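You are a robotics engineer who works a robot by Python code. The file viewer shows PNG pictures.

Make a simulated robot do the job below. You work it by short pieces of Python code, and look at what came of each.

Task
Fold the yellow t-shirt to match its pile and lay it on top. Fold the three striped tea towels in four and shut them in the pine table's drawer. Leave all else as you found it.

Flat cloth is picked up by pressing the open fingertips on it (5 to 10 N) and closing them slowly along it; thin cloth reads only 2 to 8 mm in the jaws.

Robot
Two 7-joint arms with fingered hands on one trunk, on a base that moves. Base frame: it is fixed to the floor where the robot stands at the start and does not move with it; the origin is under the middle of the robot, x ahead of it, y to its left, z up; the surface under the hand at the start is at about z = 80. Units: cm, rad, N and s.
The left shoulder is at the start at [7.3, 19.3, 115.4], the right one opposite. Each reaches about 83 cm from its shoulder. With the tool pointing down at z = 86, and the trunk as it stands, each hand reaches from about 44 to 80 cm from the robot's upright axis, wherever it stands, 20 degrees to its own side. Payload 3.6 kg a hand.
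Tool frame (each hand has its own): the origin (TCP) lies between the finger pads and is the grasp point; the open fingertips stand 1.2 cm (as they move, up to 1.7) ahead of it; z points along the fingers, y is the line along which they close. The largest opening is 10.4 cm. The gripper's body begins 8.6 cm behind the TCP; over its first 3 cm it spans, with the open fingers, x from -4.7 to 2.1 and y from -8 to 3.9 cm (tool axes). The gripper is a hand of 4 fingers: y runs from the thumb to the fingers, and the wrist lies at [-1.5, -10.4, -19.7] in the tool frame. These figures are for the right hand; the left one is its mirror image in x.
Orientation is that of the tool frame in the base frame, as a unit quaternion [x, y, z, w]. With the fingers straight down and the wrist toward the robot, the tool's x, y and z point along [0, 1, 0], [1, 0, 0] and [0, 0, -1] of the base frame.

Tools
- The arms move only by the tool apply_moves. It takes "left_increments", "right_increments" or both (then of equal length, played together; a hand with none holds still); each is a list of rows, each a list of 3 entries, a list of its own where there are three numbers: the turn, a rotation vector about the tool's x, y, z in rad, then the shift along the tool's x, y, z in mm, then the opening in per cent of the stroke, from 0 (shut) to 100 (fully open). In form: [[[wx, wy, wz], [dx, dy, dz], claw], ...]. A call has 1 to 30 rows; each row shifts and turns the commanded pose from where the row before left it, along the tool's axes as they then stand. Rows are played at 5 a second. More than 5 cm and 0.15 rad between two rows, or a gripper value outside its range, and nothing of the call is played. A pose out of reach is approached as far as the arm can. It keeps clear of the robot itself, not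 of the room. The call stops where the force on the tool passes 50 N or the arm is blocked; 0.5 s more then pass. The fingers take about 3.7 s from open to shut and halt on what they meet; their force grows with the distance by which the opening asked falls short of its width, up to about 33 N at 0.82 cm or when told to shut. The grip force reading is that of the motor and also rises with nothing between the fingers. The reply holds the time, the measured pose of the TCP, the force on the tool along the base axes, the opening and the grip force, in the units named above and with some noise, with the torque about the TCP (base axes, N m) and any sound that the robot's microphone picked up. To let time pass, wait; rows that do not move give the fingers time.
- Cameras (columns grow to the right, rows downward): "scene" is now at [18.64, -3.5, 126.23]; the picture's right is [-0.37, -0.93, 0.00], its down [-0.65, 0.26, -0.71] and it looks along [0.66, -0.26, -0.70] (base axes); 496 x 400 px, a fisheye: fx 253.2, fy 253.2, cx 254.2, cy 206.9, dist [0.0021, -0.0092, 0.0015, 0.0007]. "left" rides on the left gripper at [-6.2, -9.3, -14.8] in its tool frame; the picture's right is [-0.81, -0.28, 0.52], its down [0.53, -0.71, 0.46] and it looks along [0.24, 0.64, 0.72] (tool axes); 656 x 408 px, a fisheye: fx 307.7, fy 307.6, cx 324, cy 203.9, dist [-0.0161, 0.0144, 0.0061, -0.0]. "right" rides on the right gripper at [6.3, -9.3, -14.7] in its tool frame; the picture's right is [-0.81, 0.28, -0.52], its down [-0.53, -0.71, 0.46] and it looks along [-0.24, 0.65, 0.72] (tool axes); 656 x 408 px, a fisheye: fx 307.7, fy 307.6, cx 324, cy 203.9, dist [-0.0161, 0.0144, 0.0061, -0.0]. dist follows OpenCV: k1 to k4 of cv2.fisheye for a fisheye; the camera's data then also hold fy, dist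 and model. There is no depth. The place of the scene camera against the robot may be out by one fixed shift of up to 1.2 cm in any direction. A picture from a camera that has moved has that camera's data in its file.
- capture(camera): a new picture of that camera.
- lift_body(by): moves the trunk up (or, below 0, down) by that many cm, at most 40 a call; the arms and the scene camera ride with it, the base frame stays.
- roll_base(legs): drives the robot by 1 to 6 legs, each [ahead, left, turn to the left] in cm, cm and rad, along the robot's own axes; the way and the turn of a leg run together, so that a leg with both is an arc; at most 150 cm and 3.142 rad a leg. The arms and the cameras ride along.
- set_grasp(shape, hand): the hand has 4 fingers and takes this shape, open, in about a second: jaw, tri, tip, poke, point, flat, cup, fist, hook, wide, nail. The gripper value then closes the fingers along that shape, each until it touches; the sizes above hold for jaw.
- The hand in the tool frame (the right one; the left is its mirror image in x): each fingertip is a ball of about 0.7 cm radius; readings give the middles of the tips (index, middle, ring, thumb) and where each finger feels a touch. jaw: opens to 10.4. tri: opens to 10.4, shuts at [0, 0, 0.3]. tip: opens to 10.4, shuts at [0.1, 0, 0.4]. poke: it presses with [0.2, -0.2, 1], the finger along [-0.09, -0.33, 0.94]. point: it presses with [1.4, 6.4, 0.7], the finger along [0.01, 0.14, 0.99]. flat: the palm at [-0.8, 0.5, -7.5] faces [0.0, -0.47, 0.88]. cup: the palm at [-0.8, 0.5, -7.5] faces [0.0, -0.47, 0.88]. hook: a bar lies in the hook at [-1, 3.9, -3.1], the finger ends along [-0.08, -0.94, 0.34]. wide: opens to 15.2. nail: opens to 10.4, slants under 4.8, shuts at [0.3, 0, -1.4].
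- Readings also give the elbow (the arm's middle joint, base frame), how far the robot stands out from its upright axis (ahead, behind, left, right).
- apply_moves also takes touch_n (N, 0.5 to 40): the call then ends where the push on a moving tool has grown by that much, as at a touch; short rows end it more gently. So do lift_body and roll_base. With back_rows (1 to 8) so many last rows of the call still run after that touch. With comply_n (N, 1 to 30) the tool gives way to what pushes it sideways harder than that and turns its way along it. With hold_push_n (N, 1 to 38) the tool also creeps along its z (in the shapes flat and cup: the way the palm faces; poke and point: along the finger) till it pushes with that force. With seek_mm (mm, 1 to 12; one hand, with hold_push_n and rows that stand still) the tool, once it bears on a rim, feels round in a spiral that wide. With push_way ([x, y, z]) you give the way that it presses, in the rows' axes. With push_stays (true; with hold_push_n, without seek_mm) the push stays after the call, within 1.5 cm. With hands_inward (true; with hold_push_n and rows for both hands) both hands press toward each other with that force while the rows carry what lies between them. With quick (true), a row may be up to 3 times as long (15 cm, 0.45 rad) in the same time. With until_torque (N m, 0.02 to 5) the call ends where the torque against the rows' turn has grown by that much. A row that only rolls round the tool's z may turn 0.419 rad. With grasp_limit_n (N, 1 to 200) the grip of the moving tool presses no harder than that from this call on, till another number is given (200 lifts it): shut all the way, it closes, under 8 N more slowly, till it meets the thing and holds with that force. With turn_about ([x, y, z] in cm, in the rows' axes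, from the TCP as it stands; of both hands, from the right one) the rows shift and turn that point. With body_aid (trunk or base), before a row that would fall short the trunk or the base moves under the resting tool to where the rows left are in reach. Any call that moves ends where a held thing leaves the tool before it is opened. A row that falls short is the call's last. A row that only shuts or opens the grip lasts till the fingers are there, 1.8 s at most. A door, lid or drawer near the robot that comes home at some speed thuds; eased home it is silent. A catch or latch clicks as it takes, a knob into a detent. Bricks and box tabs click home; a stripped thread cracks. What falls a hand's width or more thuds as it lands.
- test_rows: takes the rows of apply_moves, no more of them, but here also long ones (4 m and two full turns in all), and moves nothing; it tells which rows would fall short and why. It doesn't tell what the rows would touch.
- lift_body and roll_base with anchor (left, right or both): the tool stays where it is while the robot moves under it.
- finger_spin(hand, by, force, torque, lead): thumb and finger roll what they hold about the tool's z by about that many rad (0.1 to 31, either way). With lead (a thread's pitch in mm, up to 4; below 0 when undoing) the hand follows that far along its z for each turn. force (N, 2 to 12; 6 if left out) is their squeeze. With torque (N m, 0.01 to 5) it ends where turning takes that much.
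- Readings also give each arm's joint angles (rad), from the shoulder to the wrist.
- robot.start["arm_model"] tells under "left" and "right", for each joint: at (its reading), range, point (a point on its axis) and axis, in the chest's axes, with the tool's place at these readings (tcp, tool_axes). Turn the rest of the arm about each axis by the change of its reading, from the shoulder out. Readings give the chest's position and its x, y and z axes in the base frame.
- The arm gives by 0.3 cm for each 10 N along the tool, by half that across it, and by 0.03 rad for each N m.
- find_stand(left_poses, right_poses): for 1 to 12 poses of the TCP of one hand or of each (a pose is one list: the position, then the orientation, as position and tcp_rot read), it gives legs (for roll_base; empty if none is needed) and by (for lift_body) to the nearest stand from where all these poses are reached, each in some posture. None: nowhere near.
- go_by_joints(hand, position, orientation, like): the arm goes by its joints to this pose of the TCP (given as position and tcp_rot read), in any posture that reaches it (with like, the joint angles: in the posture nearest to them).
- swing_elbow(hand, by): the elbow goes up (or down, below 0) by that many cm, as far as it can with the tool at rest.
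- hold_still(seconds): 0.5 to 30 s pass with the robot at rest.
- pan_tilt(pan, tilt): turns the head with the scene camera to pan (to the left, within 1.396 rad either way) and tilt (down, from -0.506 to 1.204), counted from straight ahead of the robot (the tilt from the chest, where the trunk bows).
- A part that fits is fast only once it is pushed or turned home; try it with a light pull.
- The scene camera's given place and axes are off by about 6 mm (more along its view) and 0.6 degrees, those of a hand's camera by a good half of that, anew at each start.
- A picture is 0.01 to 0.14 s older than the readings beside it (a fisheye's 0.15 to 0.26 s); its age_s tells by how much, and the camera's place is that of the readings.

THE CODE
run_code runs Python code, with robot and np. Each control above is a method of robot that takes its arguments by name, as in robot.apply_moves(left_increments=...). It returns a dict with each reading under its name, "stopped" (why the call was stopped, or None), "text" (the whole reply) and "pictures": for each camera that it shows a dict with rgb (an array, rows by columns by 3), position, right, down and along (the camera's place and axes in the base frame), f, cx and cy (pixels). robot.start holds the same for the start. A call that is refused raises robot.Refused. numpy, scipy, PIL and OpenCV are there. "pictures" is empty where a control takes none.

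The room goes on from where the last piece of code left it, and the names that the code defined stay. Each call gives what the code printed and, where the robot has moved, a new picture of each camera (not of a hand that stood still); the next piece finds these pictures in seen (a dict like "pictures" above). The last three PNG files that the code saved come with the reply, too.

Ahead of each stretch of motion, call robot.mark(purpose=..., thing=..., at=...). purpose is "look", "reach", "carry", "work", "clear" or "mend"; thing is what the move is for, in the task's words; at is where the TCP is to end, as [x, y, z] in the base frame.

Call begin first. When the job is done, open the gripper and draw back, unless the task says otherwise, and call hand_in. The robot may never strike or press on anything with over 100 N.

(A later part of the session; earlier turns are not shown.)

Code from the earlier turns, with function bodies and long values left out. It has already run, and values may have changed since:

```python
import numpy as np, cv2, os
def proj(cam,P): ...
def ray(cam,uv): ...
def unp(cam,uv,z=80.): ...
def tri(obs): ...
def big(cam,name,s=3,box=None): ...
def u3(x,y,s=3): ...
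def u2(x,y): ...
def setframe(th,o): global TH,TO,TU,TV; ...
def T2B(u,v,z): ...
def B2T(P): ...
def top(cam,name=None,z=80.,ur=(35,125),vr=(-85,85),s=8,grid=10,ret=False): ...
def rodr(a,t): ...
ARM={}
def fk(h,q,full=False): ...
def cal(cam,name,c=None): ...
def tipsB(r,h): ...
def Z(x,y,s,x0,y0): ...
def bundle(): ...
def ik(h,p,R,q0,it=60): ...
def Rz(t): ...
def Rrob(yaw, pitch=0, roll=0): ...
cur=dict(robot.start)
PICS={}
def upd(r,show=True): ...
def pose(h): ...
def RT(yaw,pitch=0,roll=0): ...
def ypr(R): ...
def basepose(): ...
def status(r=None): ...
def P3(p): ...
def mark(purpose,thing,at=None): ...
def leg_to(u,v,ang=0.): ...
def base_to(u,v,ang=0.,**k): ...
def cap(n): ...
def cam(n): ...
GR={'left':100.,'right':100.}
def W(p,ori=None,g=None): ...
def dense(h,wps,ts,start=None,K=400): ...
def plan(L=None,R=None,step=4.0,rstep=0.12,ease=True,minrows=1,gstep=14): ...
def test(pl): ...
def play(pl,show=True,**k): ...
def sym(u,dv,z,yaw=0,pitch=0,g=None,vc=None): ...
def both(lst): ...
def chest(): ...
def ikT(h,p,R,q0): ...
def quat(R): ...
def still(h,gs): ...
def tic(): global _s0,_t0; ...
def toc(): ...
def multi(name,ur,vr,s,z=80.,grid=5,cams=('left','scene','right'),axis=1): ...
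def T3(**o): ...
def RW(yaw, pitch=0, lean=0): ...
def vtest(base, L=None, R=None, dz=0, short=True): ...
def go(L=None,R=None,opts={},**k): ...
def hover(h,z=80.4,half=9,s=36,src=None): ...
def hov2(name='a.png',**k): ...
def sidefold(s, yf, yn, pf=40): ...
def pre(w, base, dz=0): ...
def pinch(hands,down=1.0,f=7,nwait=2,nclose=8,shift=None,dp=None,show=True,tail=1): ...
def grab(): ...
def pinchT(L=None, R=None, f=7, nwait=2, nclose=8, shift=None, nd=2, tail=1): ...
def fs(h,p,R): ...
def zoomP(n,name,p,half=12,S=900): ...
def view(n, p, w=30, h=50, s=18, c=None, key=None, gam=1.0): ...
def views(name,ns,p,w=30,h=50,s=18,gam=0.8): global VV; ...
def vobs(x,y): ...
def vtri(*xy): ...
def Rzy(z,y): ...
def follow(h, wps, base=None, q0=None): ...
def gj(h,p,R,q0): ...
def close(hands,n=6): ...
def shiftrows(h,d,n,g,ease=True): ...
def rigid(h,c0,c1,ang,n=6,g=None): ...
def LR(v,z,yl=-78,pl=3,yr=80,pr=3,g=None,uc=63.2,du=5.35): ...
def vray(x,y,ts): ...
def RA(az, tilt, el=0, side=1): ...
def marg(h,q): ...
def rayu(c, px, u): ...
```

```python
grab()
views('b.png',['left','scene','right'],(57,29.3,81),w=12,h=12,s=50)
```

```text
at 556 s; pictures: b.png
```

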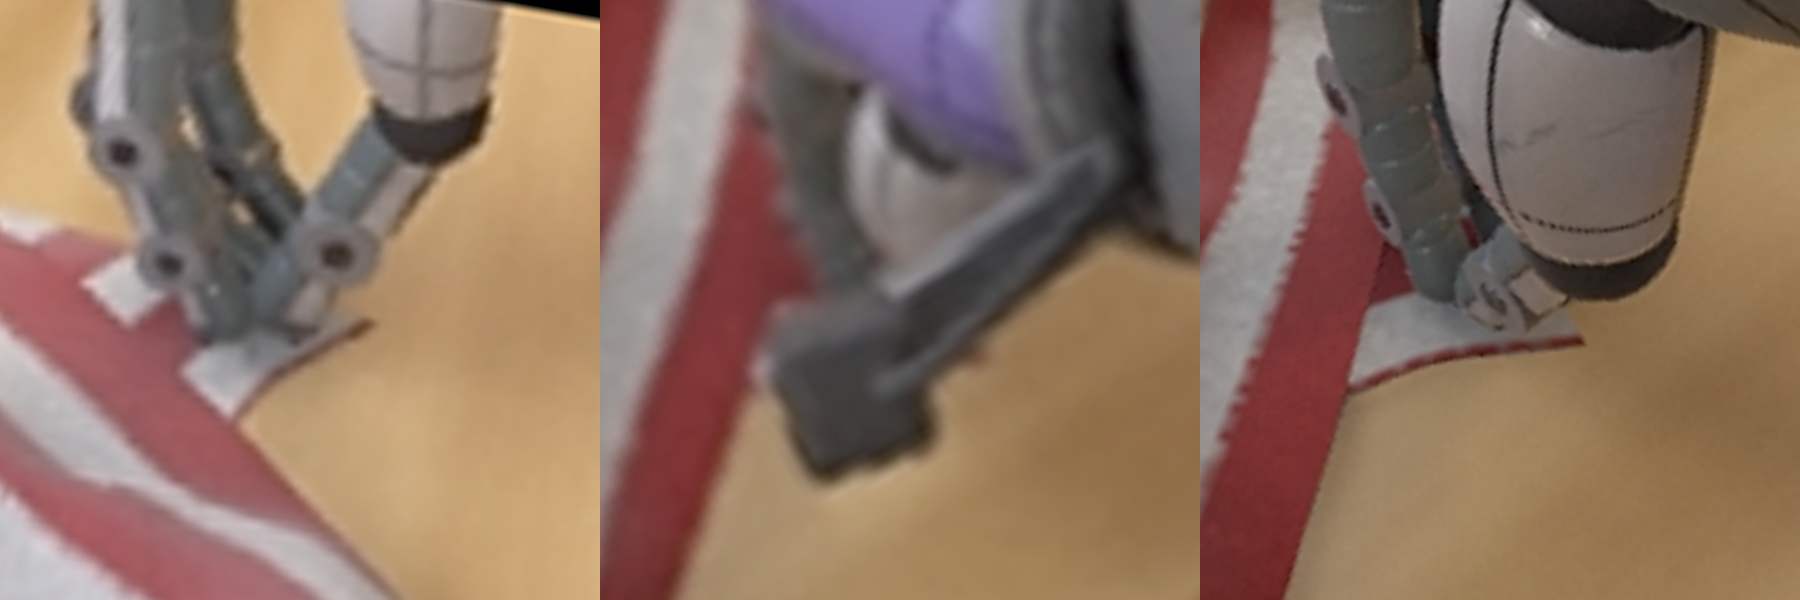

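```python
tic()
mark('mend','red striped tea towel: slide the corner clear and pinch it with both tips on the cloth',(57.5,25,81.2))
GR['right']=0
r=play({'right_increments':shiftrows('right',(-1.0,-4.4,0),5,0)},hold_push_n=5)
r=go(R=[W((57,24.9,82.6),RT(-10,4),20),W((58,25,82.8),RT(-10,3),42)],gstep=14)
toc()
```

```text
L [62. 69. 93.] ypr [-45.   5.   0.] w 0.5 gf 12.6 F [ 0.1  0.6 -0.2] q [2.05, 1.29, -1.65, 2.08, 1.49, -0.75, 0.02] elb [ 33.  97. 114.]
  R [56.3 25.  81.3] ypr [-10.   5.   0.] w 0.0 gf 12.3 F [-0.6  0.8  4.6] q [1.1, 1.21, -1.1, 2.35, 0.3, -1.28, 1.41] elb [ 29.   1. 105.]
  base [ 1.3052e+01  4.9258e+01 -8.0000e-03] t 557.6 chest [ 18.8  49.  116.1]
  L [62. 69. 93.] ypr [-45.   5.   0.] w 0.5 gf 12.5 F [-0.   0.3 -0.2] q [2.05, 1.29, -1.65, 2.08, 1.49, -0.75, 0.02] elb [ 33.  97. 114.]
  R [57.9 24.9 82.6] ypr [-10.   3.   0.] w 3.18 gf 0.0 F [-0.7 -0.5  0.8] q [1.17, 1.18, -1.07, 2.31, 0.42, -1.31, 1.34] elb [ 30.   2. 105.]
  base [ 1.3052e+01  4.9258e+01 -8.0000e-03] t 559.5 chest [ 18.9  48.9 116.1]
wall 15 s for sim 3.3 s; now 11:27
at 560 s; pictures: scene, right
```

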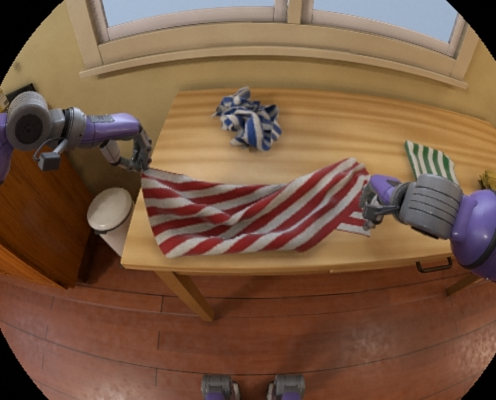

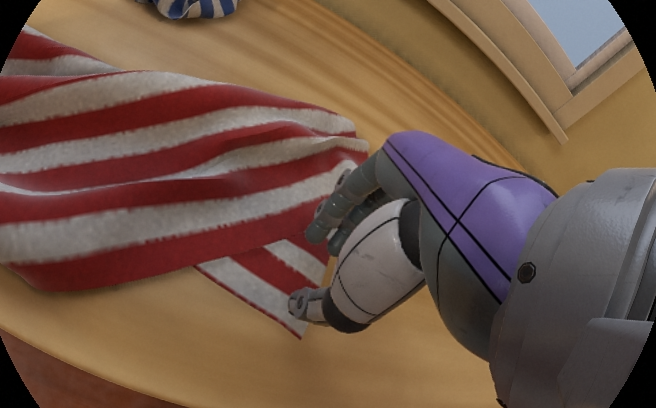

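```python
grab()
PICS['left']=robot.capture(camera='left')['pictures']['left']
print(B2T(tipsB(cur,'right')).round(1))
multi('a.png',(48,70),(16,38),28,z=80.3,cams=('left','scene','right'))
```

```text
[[60.6 25.1 82.4]
 [60.4 23.4 82.4]
 [59.9 21.8 82.8]
 [55.4 25.3 82.2]]
at 560 s; pictures: a.png
```

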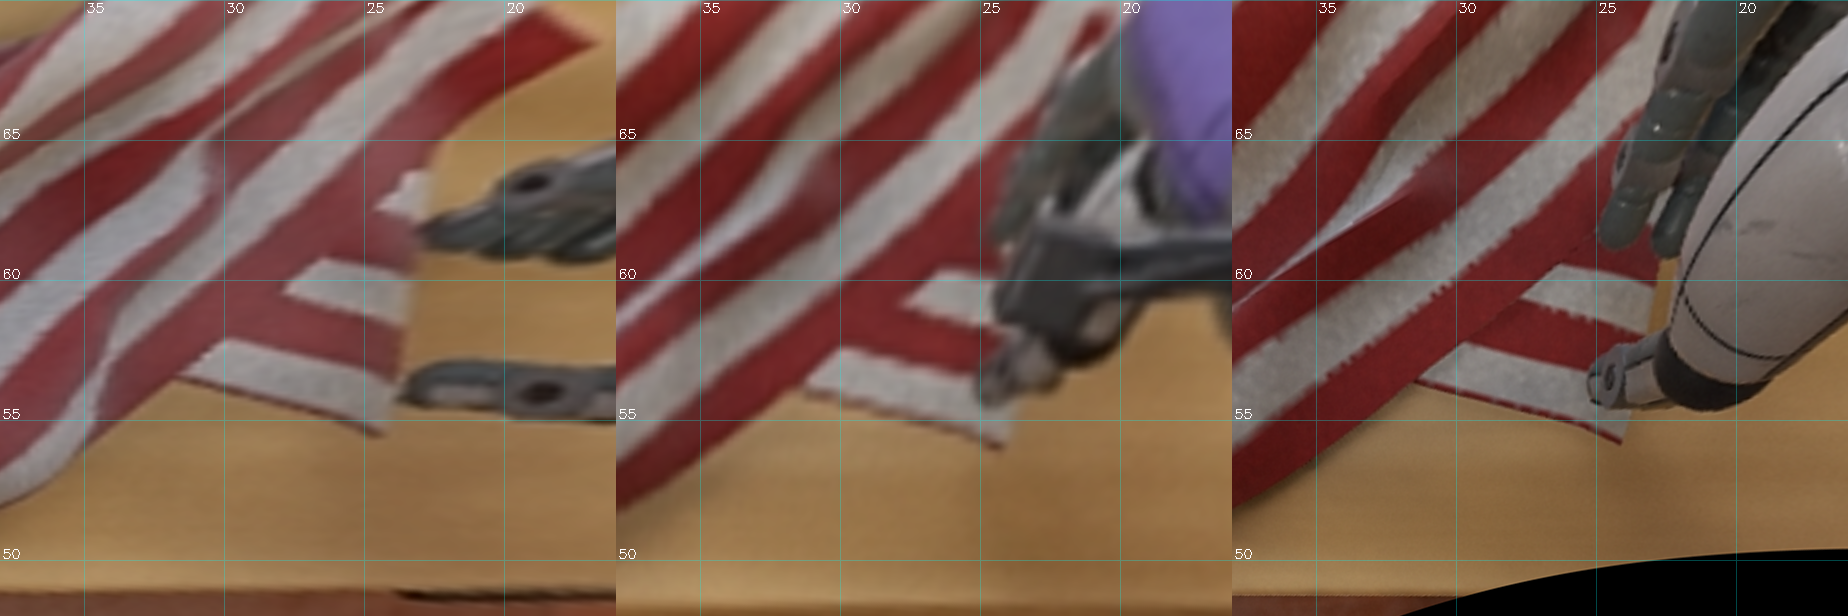

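```python
tic()
GR['right']=39
r=pinchT(R=((57.75,25.0,81.3),None),f=8,nwait=4,nclose=10,tail=2)
toc()
```

```text
L [62.  69.1 93. ] ypr [-45.   5.   0.] w 0.5 gf 11.7 F [-0.3  0.2  0. ] q [2.05, 1.29, -1.65, 2.08, 1.49, -0.75, 0.02] elb [ 33.  97. 114.]
  R [57.9 25.  81.1] ypr [-10.   3.   0.] w 0.78 gf 12.0 F [ 0.4 -0.2  8.7] q [1.12, 1.16, -1.08, 2.29, 0.36, -1.28, 1.35] elb [ 30.   2. 104.]
  base [ 1.3052e+01  4.9258e+01 -8.0000e-03] t 565.5 chest [ 18.8  49.  116.1]
right_increments [[0.45, 0.94, 0.23], [-1.09, 0.89, 0.22], [-2.81, 0.68, 0.13], [0.11, -0.36, 0.08]]
wall 28 s for sim 6.0 s; now 11:28
at 566 s; pictures: scene, right
```

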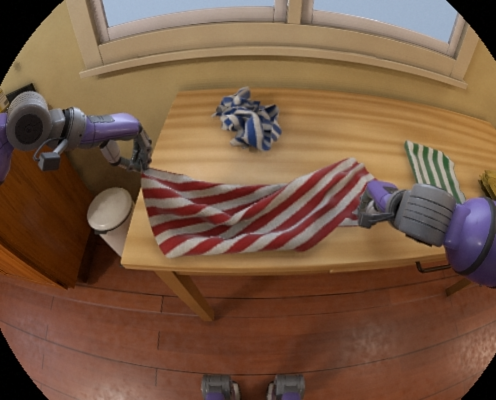

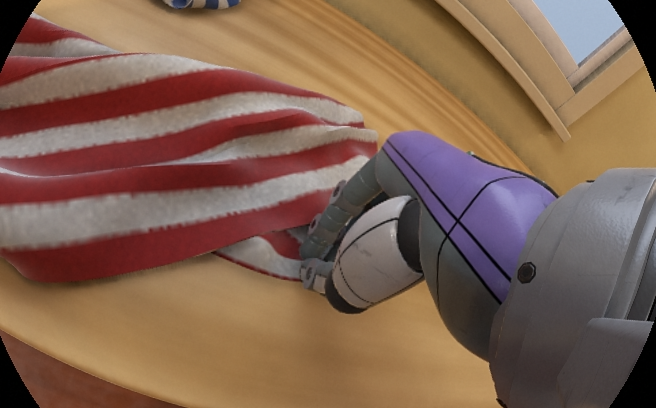

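```python
grab()
PICS['left']=robot.capture(camera='left')['pictures']['left']
views('b.png',['left','scene','right'],(69,23,82),w=18,h=18,s=34)
top(cam('scene'),'a.png',81,(46,84),(12,78),18,5)
```

```text
at 566 s; pictures: b.png, a.png
```

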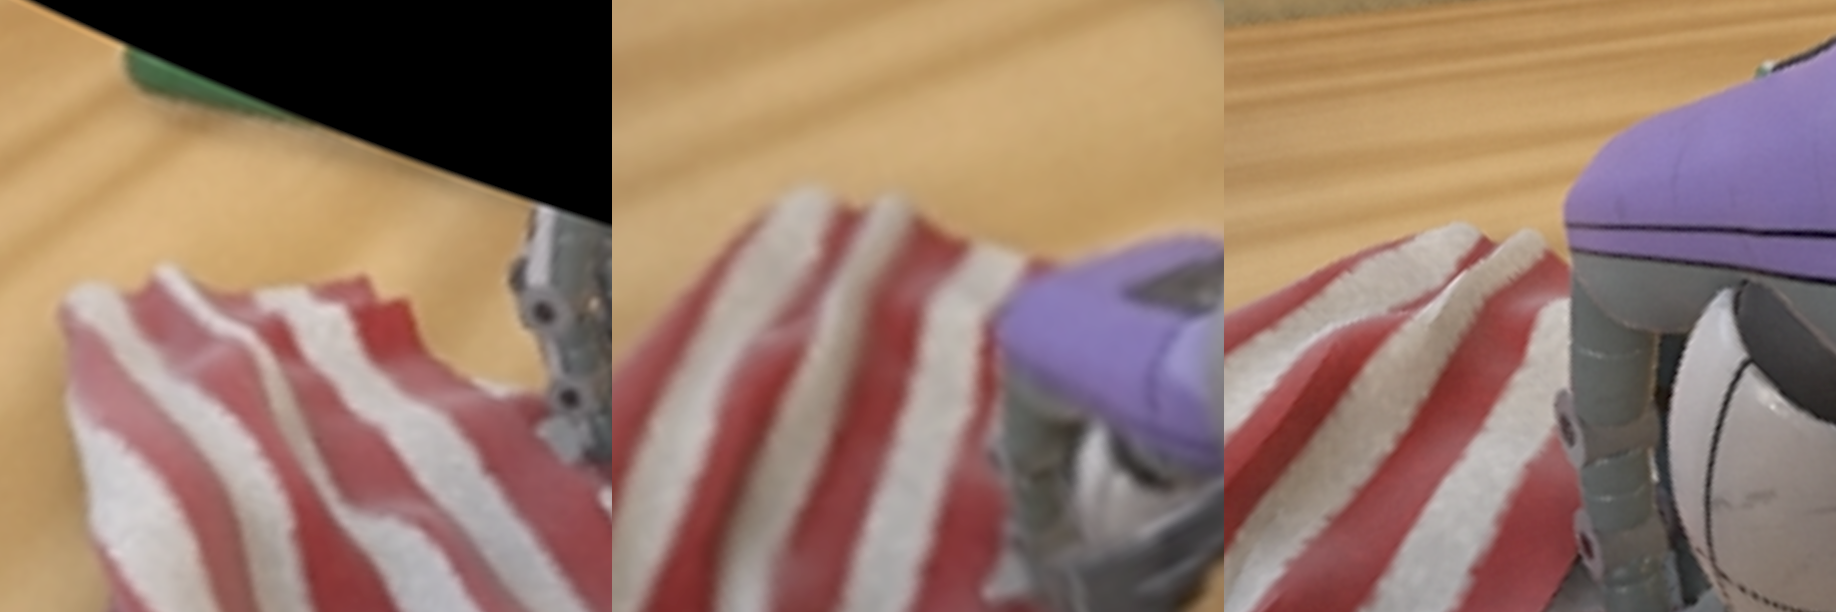

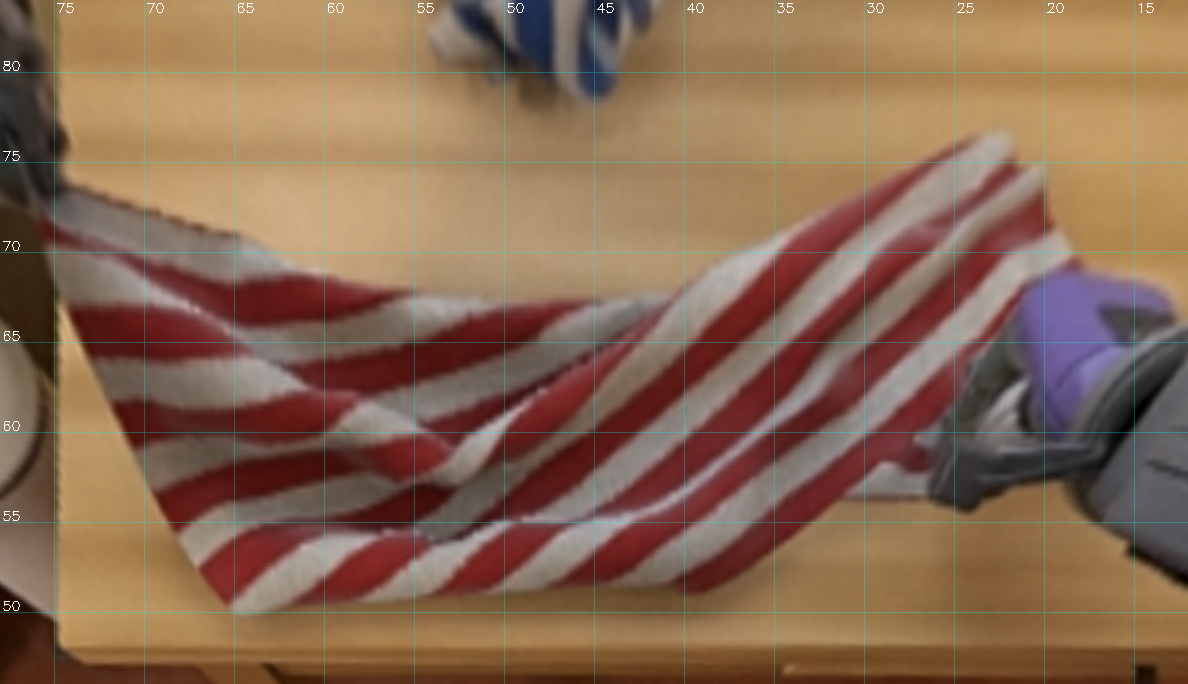

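```python
views('b.png',['left','scene','right'],(69,23,82),w=18,h=18,s=34)
vtri((90,288),(812,188),(1462,225))
vtri((168,265),(895,195),(1532,230))
vtri((258,293),(972,243))
vtri((310,290),(1028,260))
```

```text
[76.6 22.  80.9] [[0.0, -0.2], [-0.1, -0.3], [-0.3, 0.7]]
[74.7 20.1 81.1] [[0.5, 0.0], [-0.0, -0.6], [-0.5, 0.6]]
[72.3 18.7 80. ] [[0.1, 0.0], [0.0, -0.0]]
[70.9 17.5 79.8] [[0.3, 0.2], [0.0, -0.3]]
at 566 s; pictures: b.png
```

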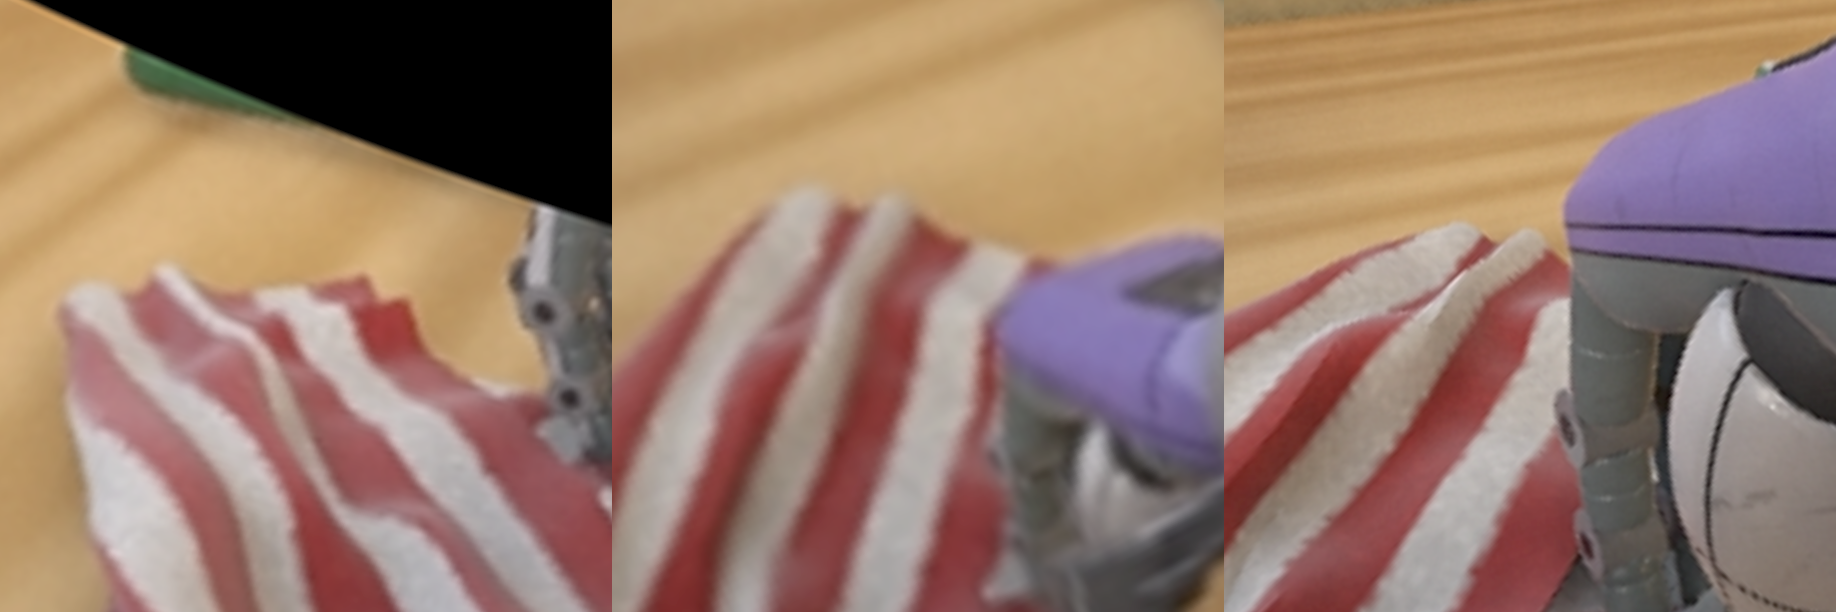

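```python
tic()
mark('mend','red striped tea towel: change to the top corner, to turn the folded-under flap outward',(71,20,81.3))
r=play(still('right',[22]),show=False)
r=go(R=[W((57.8,24.6,85.5),RT(-8,3),32),W((64,21.5,88),RT(15,3),42),W((70.3,20,85.5),RT(36,3),44),W((71.1,20,83.3),RT(38,3),44)])
toc()
```

```text
L [62.1 69.  93. ] ypr [-45.   5.   0.] w 0.5 gf 12.3 F [-0.1  0.3 -0.1] q [2.05, 1.29, -1.65, 2.08, 1.49, -0.74, 0.02] elb [ 33.  97. 115.]
  R [71.  19.9 82.5] ypr [38.  2.  1.] w 4.56 gf 0.0 F [-0.7 -0.8  0.7] q [1.41, 1.03, -1.02, 1.48, 1.51, -0.85, -0.4] elb [ 35.   4. 105.]
  base [ 1.3052e+01  4.9258e+01 -8.0000e-03] t 569.7 chest [ 18.9  48.9 116.2]
wall 17 s for sim 4.2 s; now 11:33
at 570 s; pictures: scene, right
```

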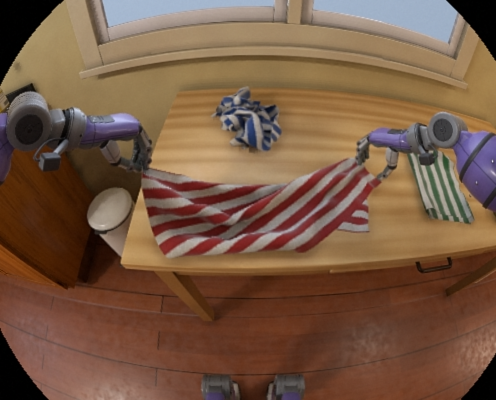

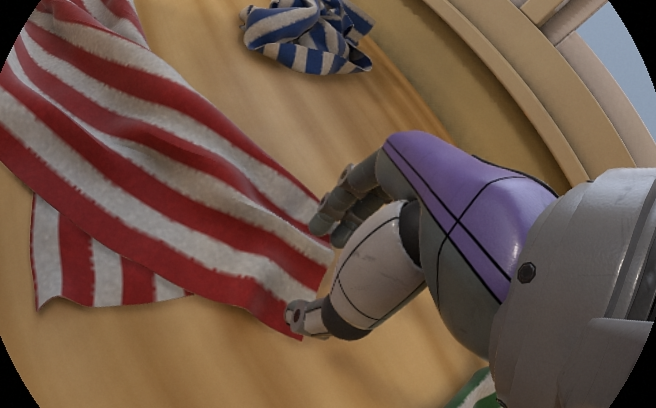

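```python
grab()
PICS['left']=robot.capture(camera='left')['pictures']['left']
print(B2T(tipsB(cur,'right')).round(1))
multi('a.png',(60,82),(10,32),28,z=80.4,cams=('left','scene','right'))
```

```text
[[73.  22.3 82.2]
 [74.  20.9 82.1]
 [75.  19.6 82.6]
 [68.5 18.  82.1]]
at 570 s; pictures: a.png
```

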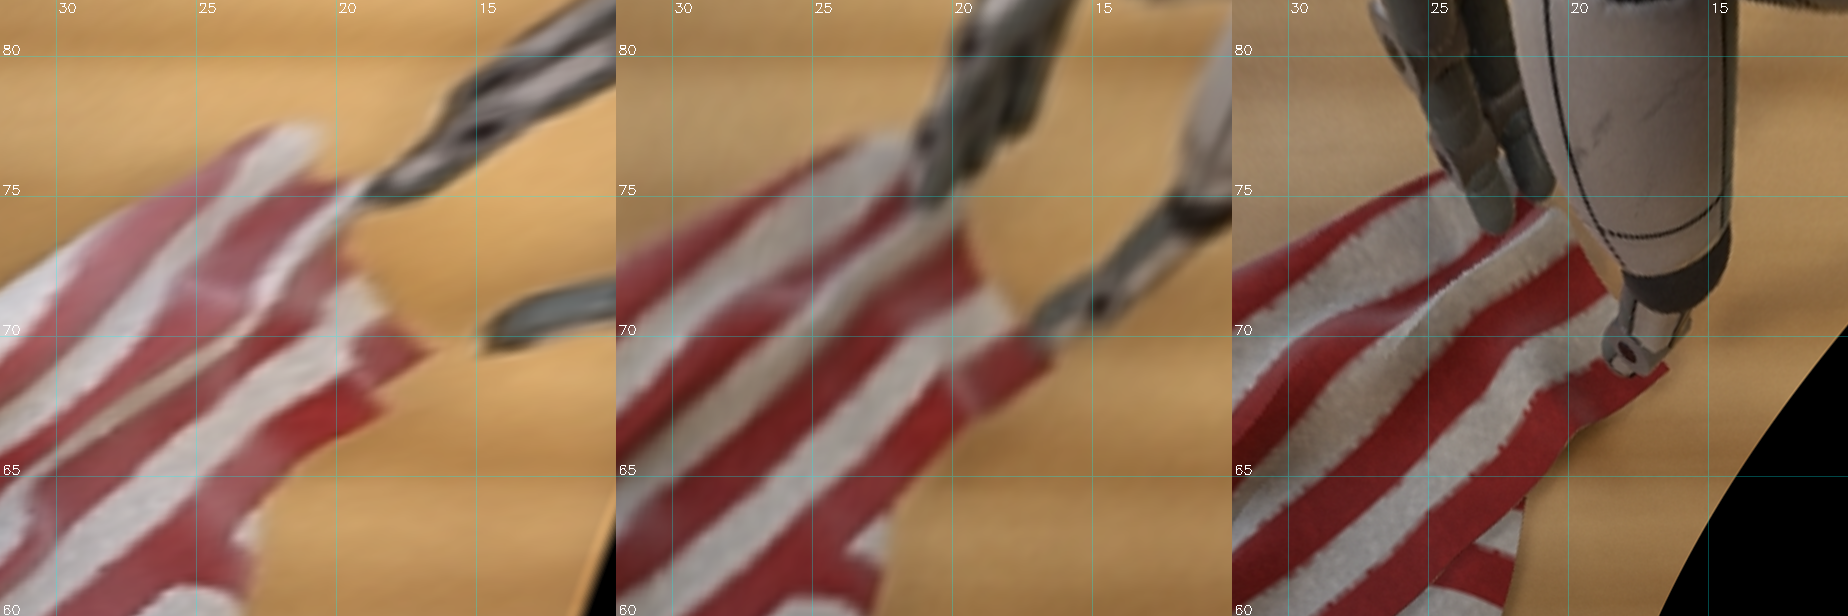

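```python
tic()
GR['right']=42
r=pinchT(R=((71.2,19.5,81.3),RT(38,4)),f=8,nwait=4,nclose=10,tail=2)
toc()
```

```text
L [62.  69.1 93. ] ypr [-45.   5.   0.] w 0.5 gf 11.7 F [-0.   0.3 -0.2] q [2.05, 1.29, -1.65, 2.08, 1.49, -0.74, 0.02] elb [ 33.  97. 115.]
  R [71.4 19.5 81.1] ypr [38.  4. -0.] w 0.95 gf 12.1 F [-2.4 -1.4 10. ] q [1.36, 1.02, -1.0, 1.45, 1.53, -0.78, -0.47] elb [ 35.   4. 104.]
  base [ 1.3043e+01  4.9255e+01 -8.0000e-03] t 575.2 chest [ 18.8  49.  116.2]
right_increments [[0.62, 1.07, 0.35], [-1.11, 1.03, 0.19], [-2.81, 0.82, 0.03], [0.08, -0.49, 0.15]]
wall 39 s for sim 5.5 s; now 11:34
at 575 s; pictures: scene, right
```

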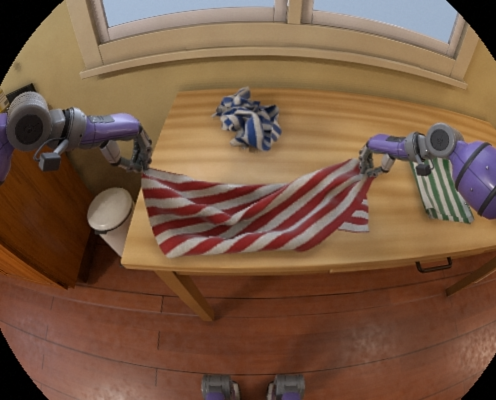

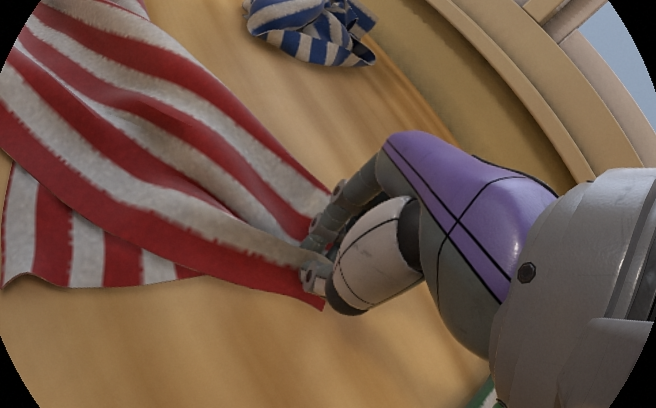

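```python
tic()
mark('work','red striped tea towel: stretch the diagonal so that the other corners hang flat',(60,19,114))
r=go(L=[W((62,69.5,95),RT(-45,5),0),W((61,72,104),RT(-40,8),0),W((60,73.5,114),RT(-35,12),0)],
     R=[W((70.8,19.8,86),RT(36,4),0),W((65,19.5,100),RT(24,8),0),W((60,19,114),RT(15,12),0)],step=3.5)
toc()
```

```text
L [ 60.1  73.4 114. ] ypr [-35.  12.  -0.] w 0.5 gf 11.8 F [0.1 0.  0.1] q [2.4, 1.4, -1.35, 2.06, 1.78, -1.16, 0.14] elb [ 29.  98. 118.]
  R [ 60.1  19.  113.6] ypr [15. 11. -0.] w 0.7 gf 12.0 F [-1.1 -0.1  0.2] q [1.84, 1.41, -0.72, 2.12, 1.51, -1.34, 0.43] elb [ 27.  -1. 116.]
  base [ 1.3052e+01  4.9258e+01 -8.0000e-03] t 578.2 chest [ 18.9  48.9 116. ]
wall 17 s for sim 3.0 s; now 11:34
at 578 s; pictures: scene, right, left
```

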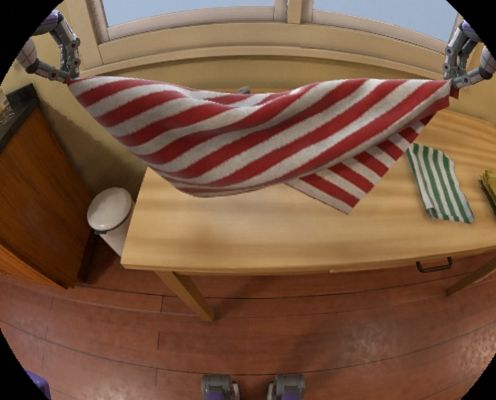

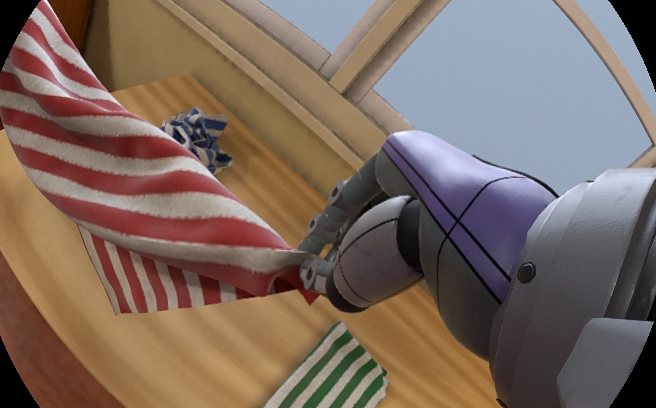

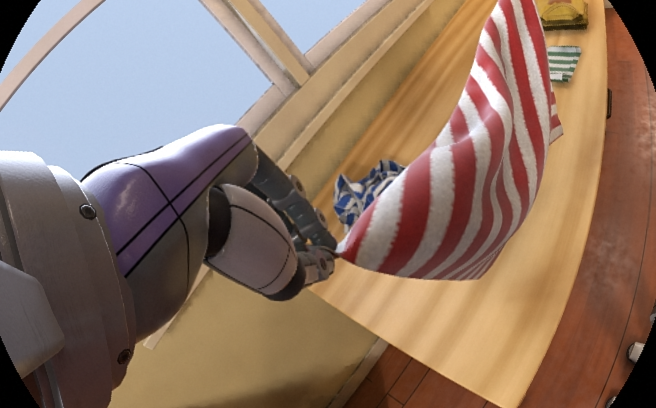

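```python
grab()
for n in ['scene','right','left']: PICS[n]=robot.capture(camera=n)['pictures'][n]
big(PICS['scene'],'a.png',2.4)
```

```text
at 581 s; pictures: a.png
```

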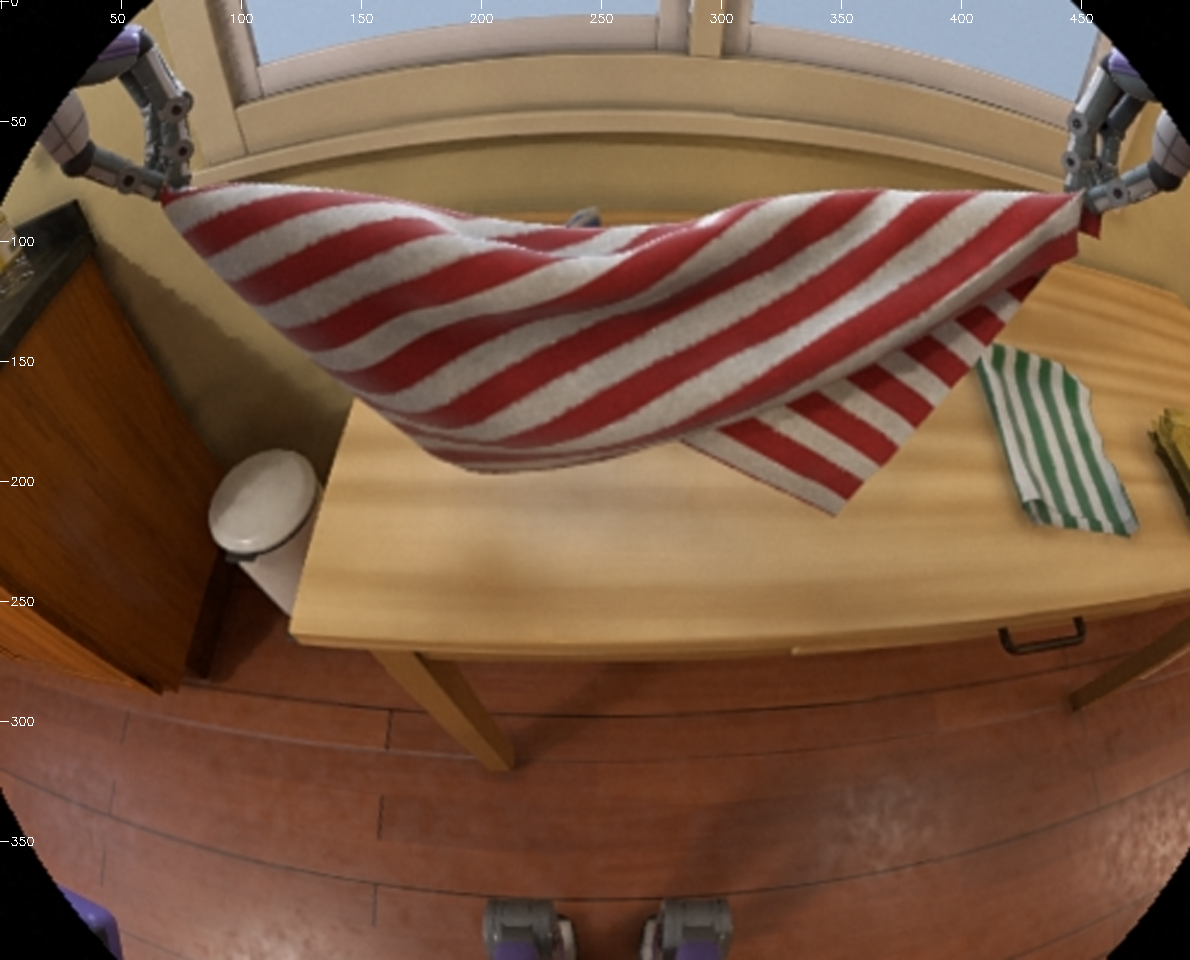

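```python
T3(scene=(348,214),right=(115,314))
Lw=[W((66,72,113),RT(-40,15),0),W((68,71,110),RT(-45,15),0),W((65,70,104),RT(-50,10),0),W((61,69,98),RT(-55,6),0),W((59,68,94),RT(-60,5),0)]
Rw=[W((72,18.5,114),RT(20,22),0),W((77,17.5,109),RT(22,22),0),W((72,16.5,102),RT(22,14),0),W((62,15.5,91),RT(22,6),0),W((55.5,15.5,82.8),RT(22,4),0)]
pl=plan(L=Lw,R=Rw,step=3.2); print(len(pl['left_increments'])); print(robot.test_rows(**pl)['text'])
print([round(float(np.linalg.norm(a[0]-b[0])),1) for a,b in zip(Lw,Rw)])
```

```text
[56.1 30.6 85.9] [[-0.4, -0.6], [-0.2, 1.0]]
18
every row is in reach
left fingertips at the last pose, as now bent (base frame): [[78.6, 42.1, 93.7], [80.2, 42.9, 93.8], [81.9, 43.3, 94.0], [79.0, 43.4, 94.0]]
right fingertips at the last pose, as now bent (base frame): [[58.6, -3.9, 82.5], [58.5, -5.7, 82.6], [58.2, -7.5, 82.8], [57.2, -4.7, 82.7]]
[53.8, 54.3, 54.0, 54.0, 53.8]
at 581 s; pictures: scene
```

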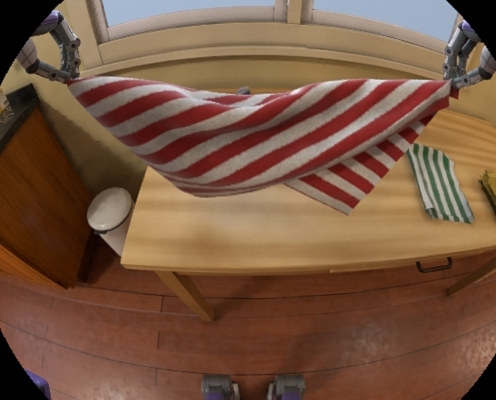

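```python
Lw=[W((67,72,113),RT(-40,15),0),W((70,71,110.5),RT(-45,16),0),W((66,70.3,106.5),RT(-50,12),0),W((62,69.5,100),RT(-55,6),0),W((59,68,94),RT(-60,5),0)]
Rw=[W((73,18.5,113),RT(20,24),0),W((79,17.5,109),RT(22,28),0),W((71,16.5,105),RT(22,18),0),W((61.5,15.7,95),RT(22,8),0),W((54.5,15.5,82.8),RT(22,4),0)]
tic()
mark('work','red striped tea towel: lay the free corner flat on top',(54.5,15.5,82.8))
r=go(L=Lw,R=Rw,step=3.2)
toc()
```

```text
L [59. 68. 94.] ypr [-60.   5.  -0.] w 0.5 gf 12.1 F [0.2 0.2 0. ] q [2.0, 1.31, -1.56, 2.08, 1.77, -0.82, -0.37] elb [ 32.  98. 114.]
  R [54.6 15.7 82.8] ypr [22.  4.  0.] w 0.7 gf 11.8 F [-1.  -0.5  0.5] q [1.1, 1.64, -1.13, 2.15, 0.98, -0.4, 0.46] elb [ 21.  -2. 116.]
  base [ 1.3052e+01  4.9258e+01 -8.0000e-03] t 585.3 chest [ 18.9  48.9 116.1]
wall 28 s for sim 7.1 s; now 11:36
at 585 s; pictures: scene, right, left
```

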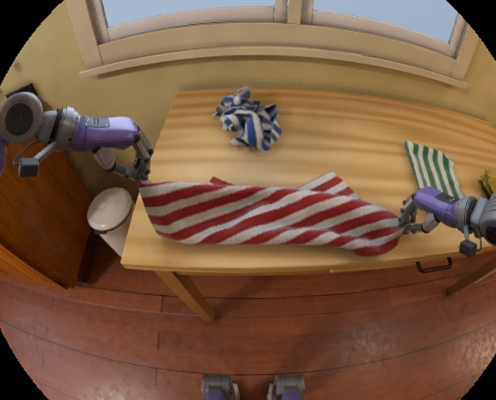

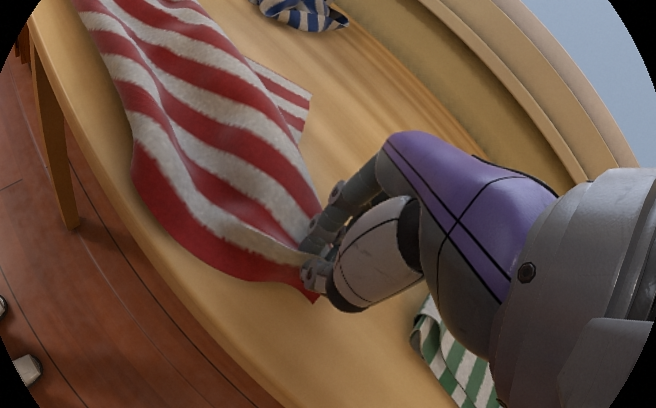

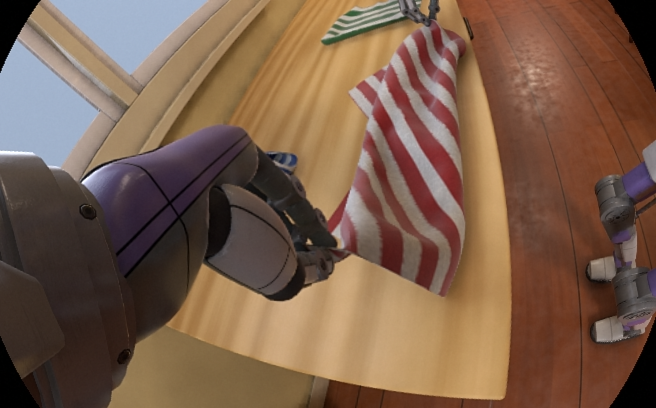

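```python
grab()
top(cam('scene'),'a.png',80.4,(44,86),(8,78),17,5)
top(cam('left'),'b.png',80.4,(44,86),(8,78),17,5)
```

```text
at 585 s; pictures: a.png, b.png
```

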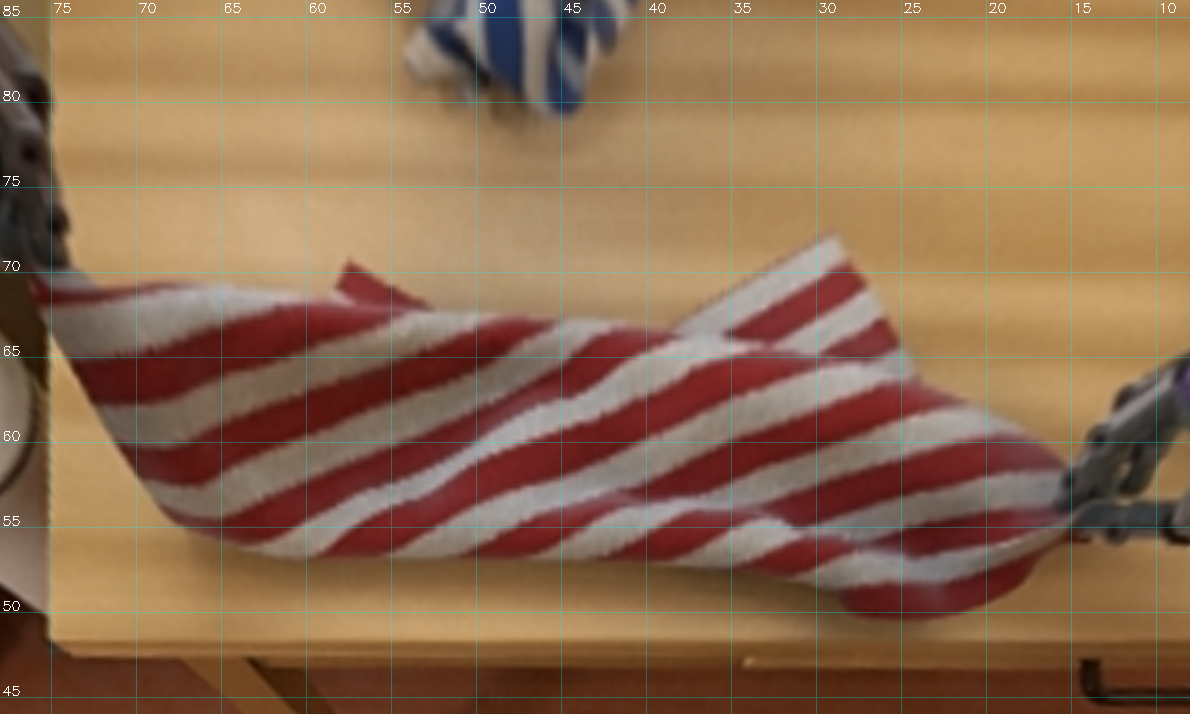

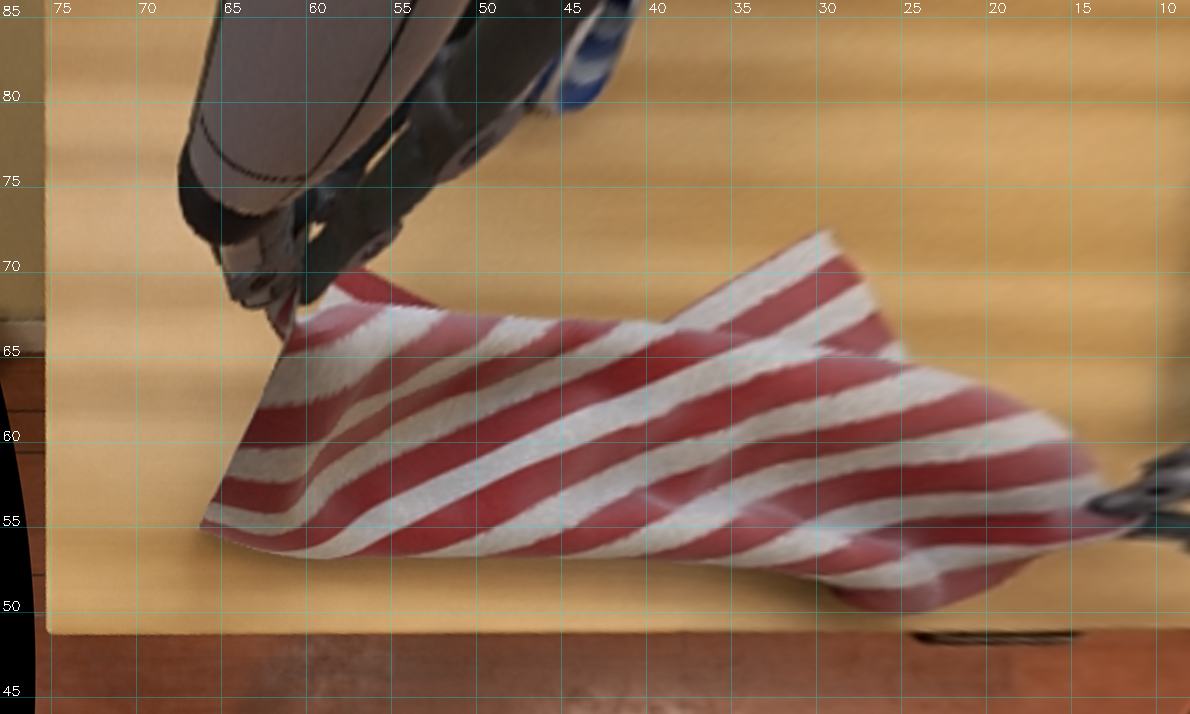

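```python
for yaw in (95,105,115,120):
    Rw=[W((55,14.5,87),RT(25,4),35),W((63,22,91),RT(65,4),40),W((68.7,30.5,86),RT(yaw-4,4),40),W((68.85,31,83),RT(yaw,4),40),W((68.85,31,81),RT(yaw,4),40)]
    pl=plan(R=Rw); t=robot.test_rows(**pl)['text']; print(yaw,len(pl['right_increments']),t[:300].replace('\n',' | '))
    print(follow('right',Rw))
print(ARM['right']['rng'])
```

```text
95 15 every row is in reach | right fingertips at the last pose, as now bent (base frame): [[74.9, 6.3, 80.6], [76.6, 5.7, 80.8], [78.2, 5.0, 81.0], [75.2, 4.8, 80.8]]
(np.float64(0.001), array([ 1.49,  0.63, -0.96,  1.1 ,  1.76, -1.41, -1.41]), [[43.0, 13.0, 102.0], [71.0, 19.0, 100.0]])
105 16 every row is in reach | right fingertips at the last pose, as now bent (base frame): [[74.7, 6.2, 80.6], [76.5, 5.9, 80.8], [78.2, 5.5, 81.0], [75.3, 4.7, 80.8]]
(np.float64(0.001), array([ 1.55,  0.56, -0.98,  0.96,  1.76, -1.54, -1.59]), [[45.0, 15.0, 102.0], [73.0, 20.0, 100.0]])
115 18 every row is in reach | right fingertips at the last pose, as now bent (base frame): [[74.5, 6.1, 80.6], [76.3, 6.1, 80.8], [78.1, 6.0, 80.9], [75.4, 4.7, 80.8]]
(np.float64(0.001), array([ 1.61,  0.48, -1.02,  0.8 ,  1.76, -1.66, -1.78]), [[47.0, 17.0, 103.0], [75.0, 21.0, 100.0]])
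120 19 every row is in reach | right fingertips at the last pose, as now bent (base frame): [[74.5, 6.0, 80.6], [76.3, 6.2, 80.8], [78.0, 6.2, 80.9], [75.4, 4.7, 80.8]]
(np.float64(0.001), array([ 1.65,  0.43, -1.04,  0.72,  1.74, -1.72, -1.88]), [[48.0, 19.0, 104.0], [76.0, 22.0, 100.0]])
[[-1.15192  2.96706]
 [-0.40143  2.56563]
 [-2.56563  2.56563]
 [ 0.03491  2.51327]
 [-2.86234  2.86234]
 [-2.00713  2.00713]
 [-3.00197  3.00197]]
at 586 s; pictures: scene
```

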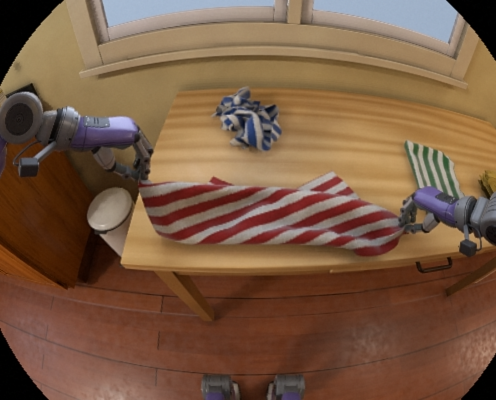

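```python
tic()
mark('reach','red striped tea towel, the second corner of the white long edge',(68.7,31.1,81.3))
r=play(still('right',[25]),show=False)
r=go(R=[W((54.6,14.5,87),RT(25,4),38),W((62,21,92),RT(65,4),42),W((68.4,30.3,87),RT(108,4),42),W((68.7,31.1,83.2),RT(112,4),42)])
toc()
```

```text
L [59. 68. 94.] ypr [-60.   5.  -0.] w 0.5 gf 12.3 F [0.2 0.2 0.1] q [2.0, 1.31, -1.56, 2.08, 1.76, -0.82, -0.37] elb [ 32.  98. 114.]
  R [68.6 31.1 83.1] ypr [112.   4.   0.] w 4.34 gf 0.0 F [-0.8 -0.3  0.6] q [1.62, 0.53, -1.01, 0.92, 1.78, -1.64, -1.66] elb [ 46.  16. 104.]
  base [ 1.3052e+01  4.9258e+01 -8.0000e-03] t 590.3 chest [ 18.8  48.9 116.1]
wall 20 s for sim 5.0 s; now 11:37
at 590 s; pictures: scene, right
```

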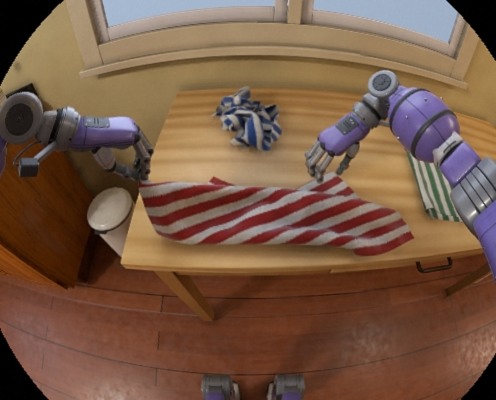

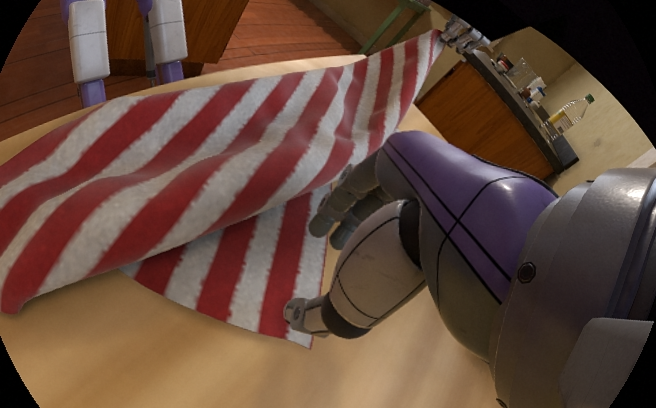

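```python
grab()
PICS['left']=robot.capture(camera='left')['pictures']['left']
print(B2T(tipsB(cur,'right')).round(1))
multi('a.png',(58,80),(20,42),28,z=80.3,cams=('left','scene','right'))
```

```text
[[66.9 33.6 82.9]
 [68.5 34.2 82.9]
 [70.1 34.9 83.3]
 [69.8 28.5 82.6]]
at 590 s; pictures: a.png
```

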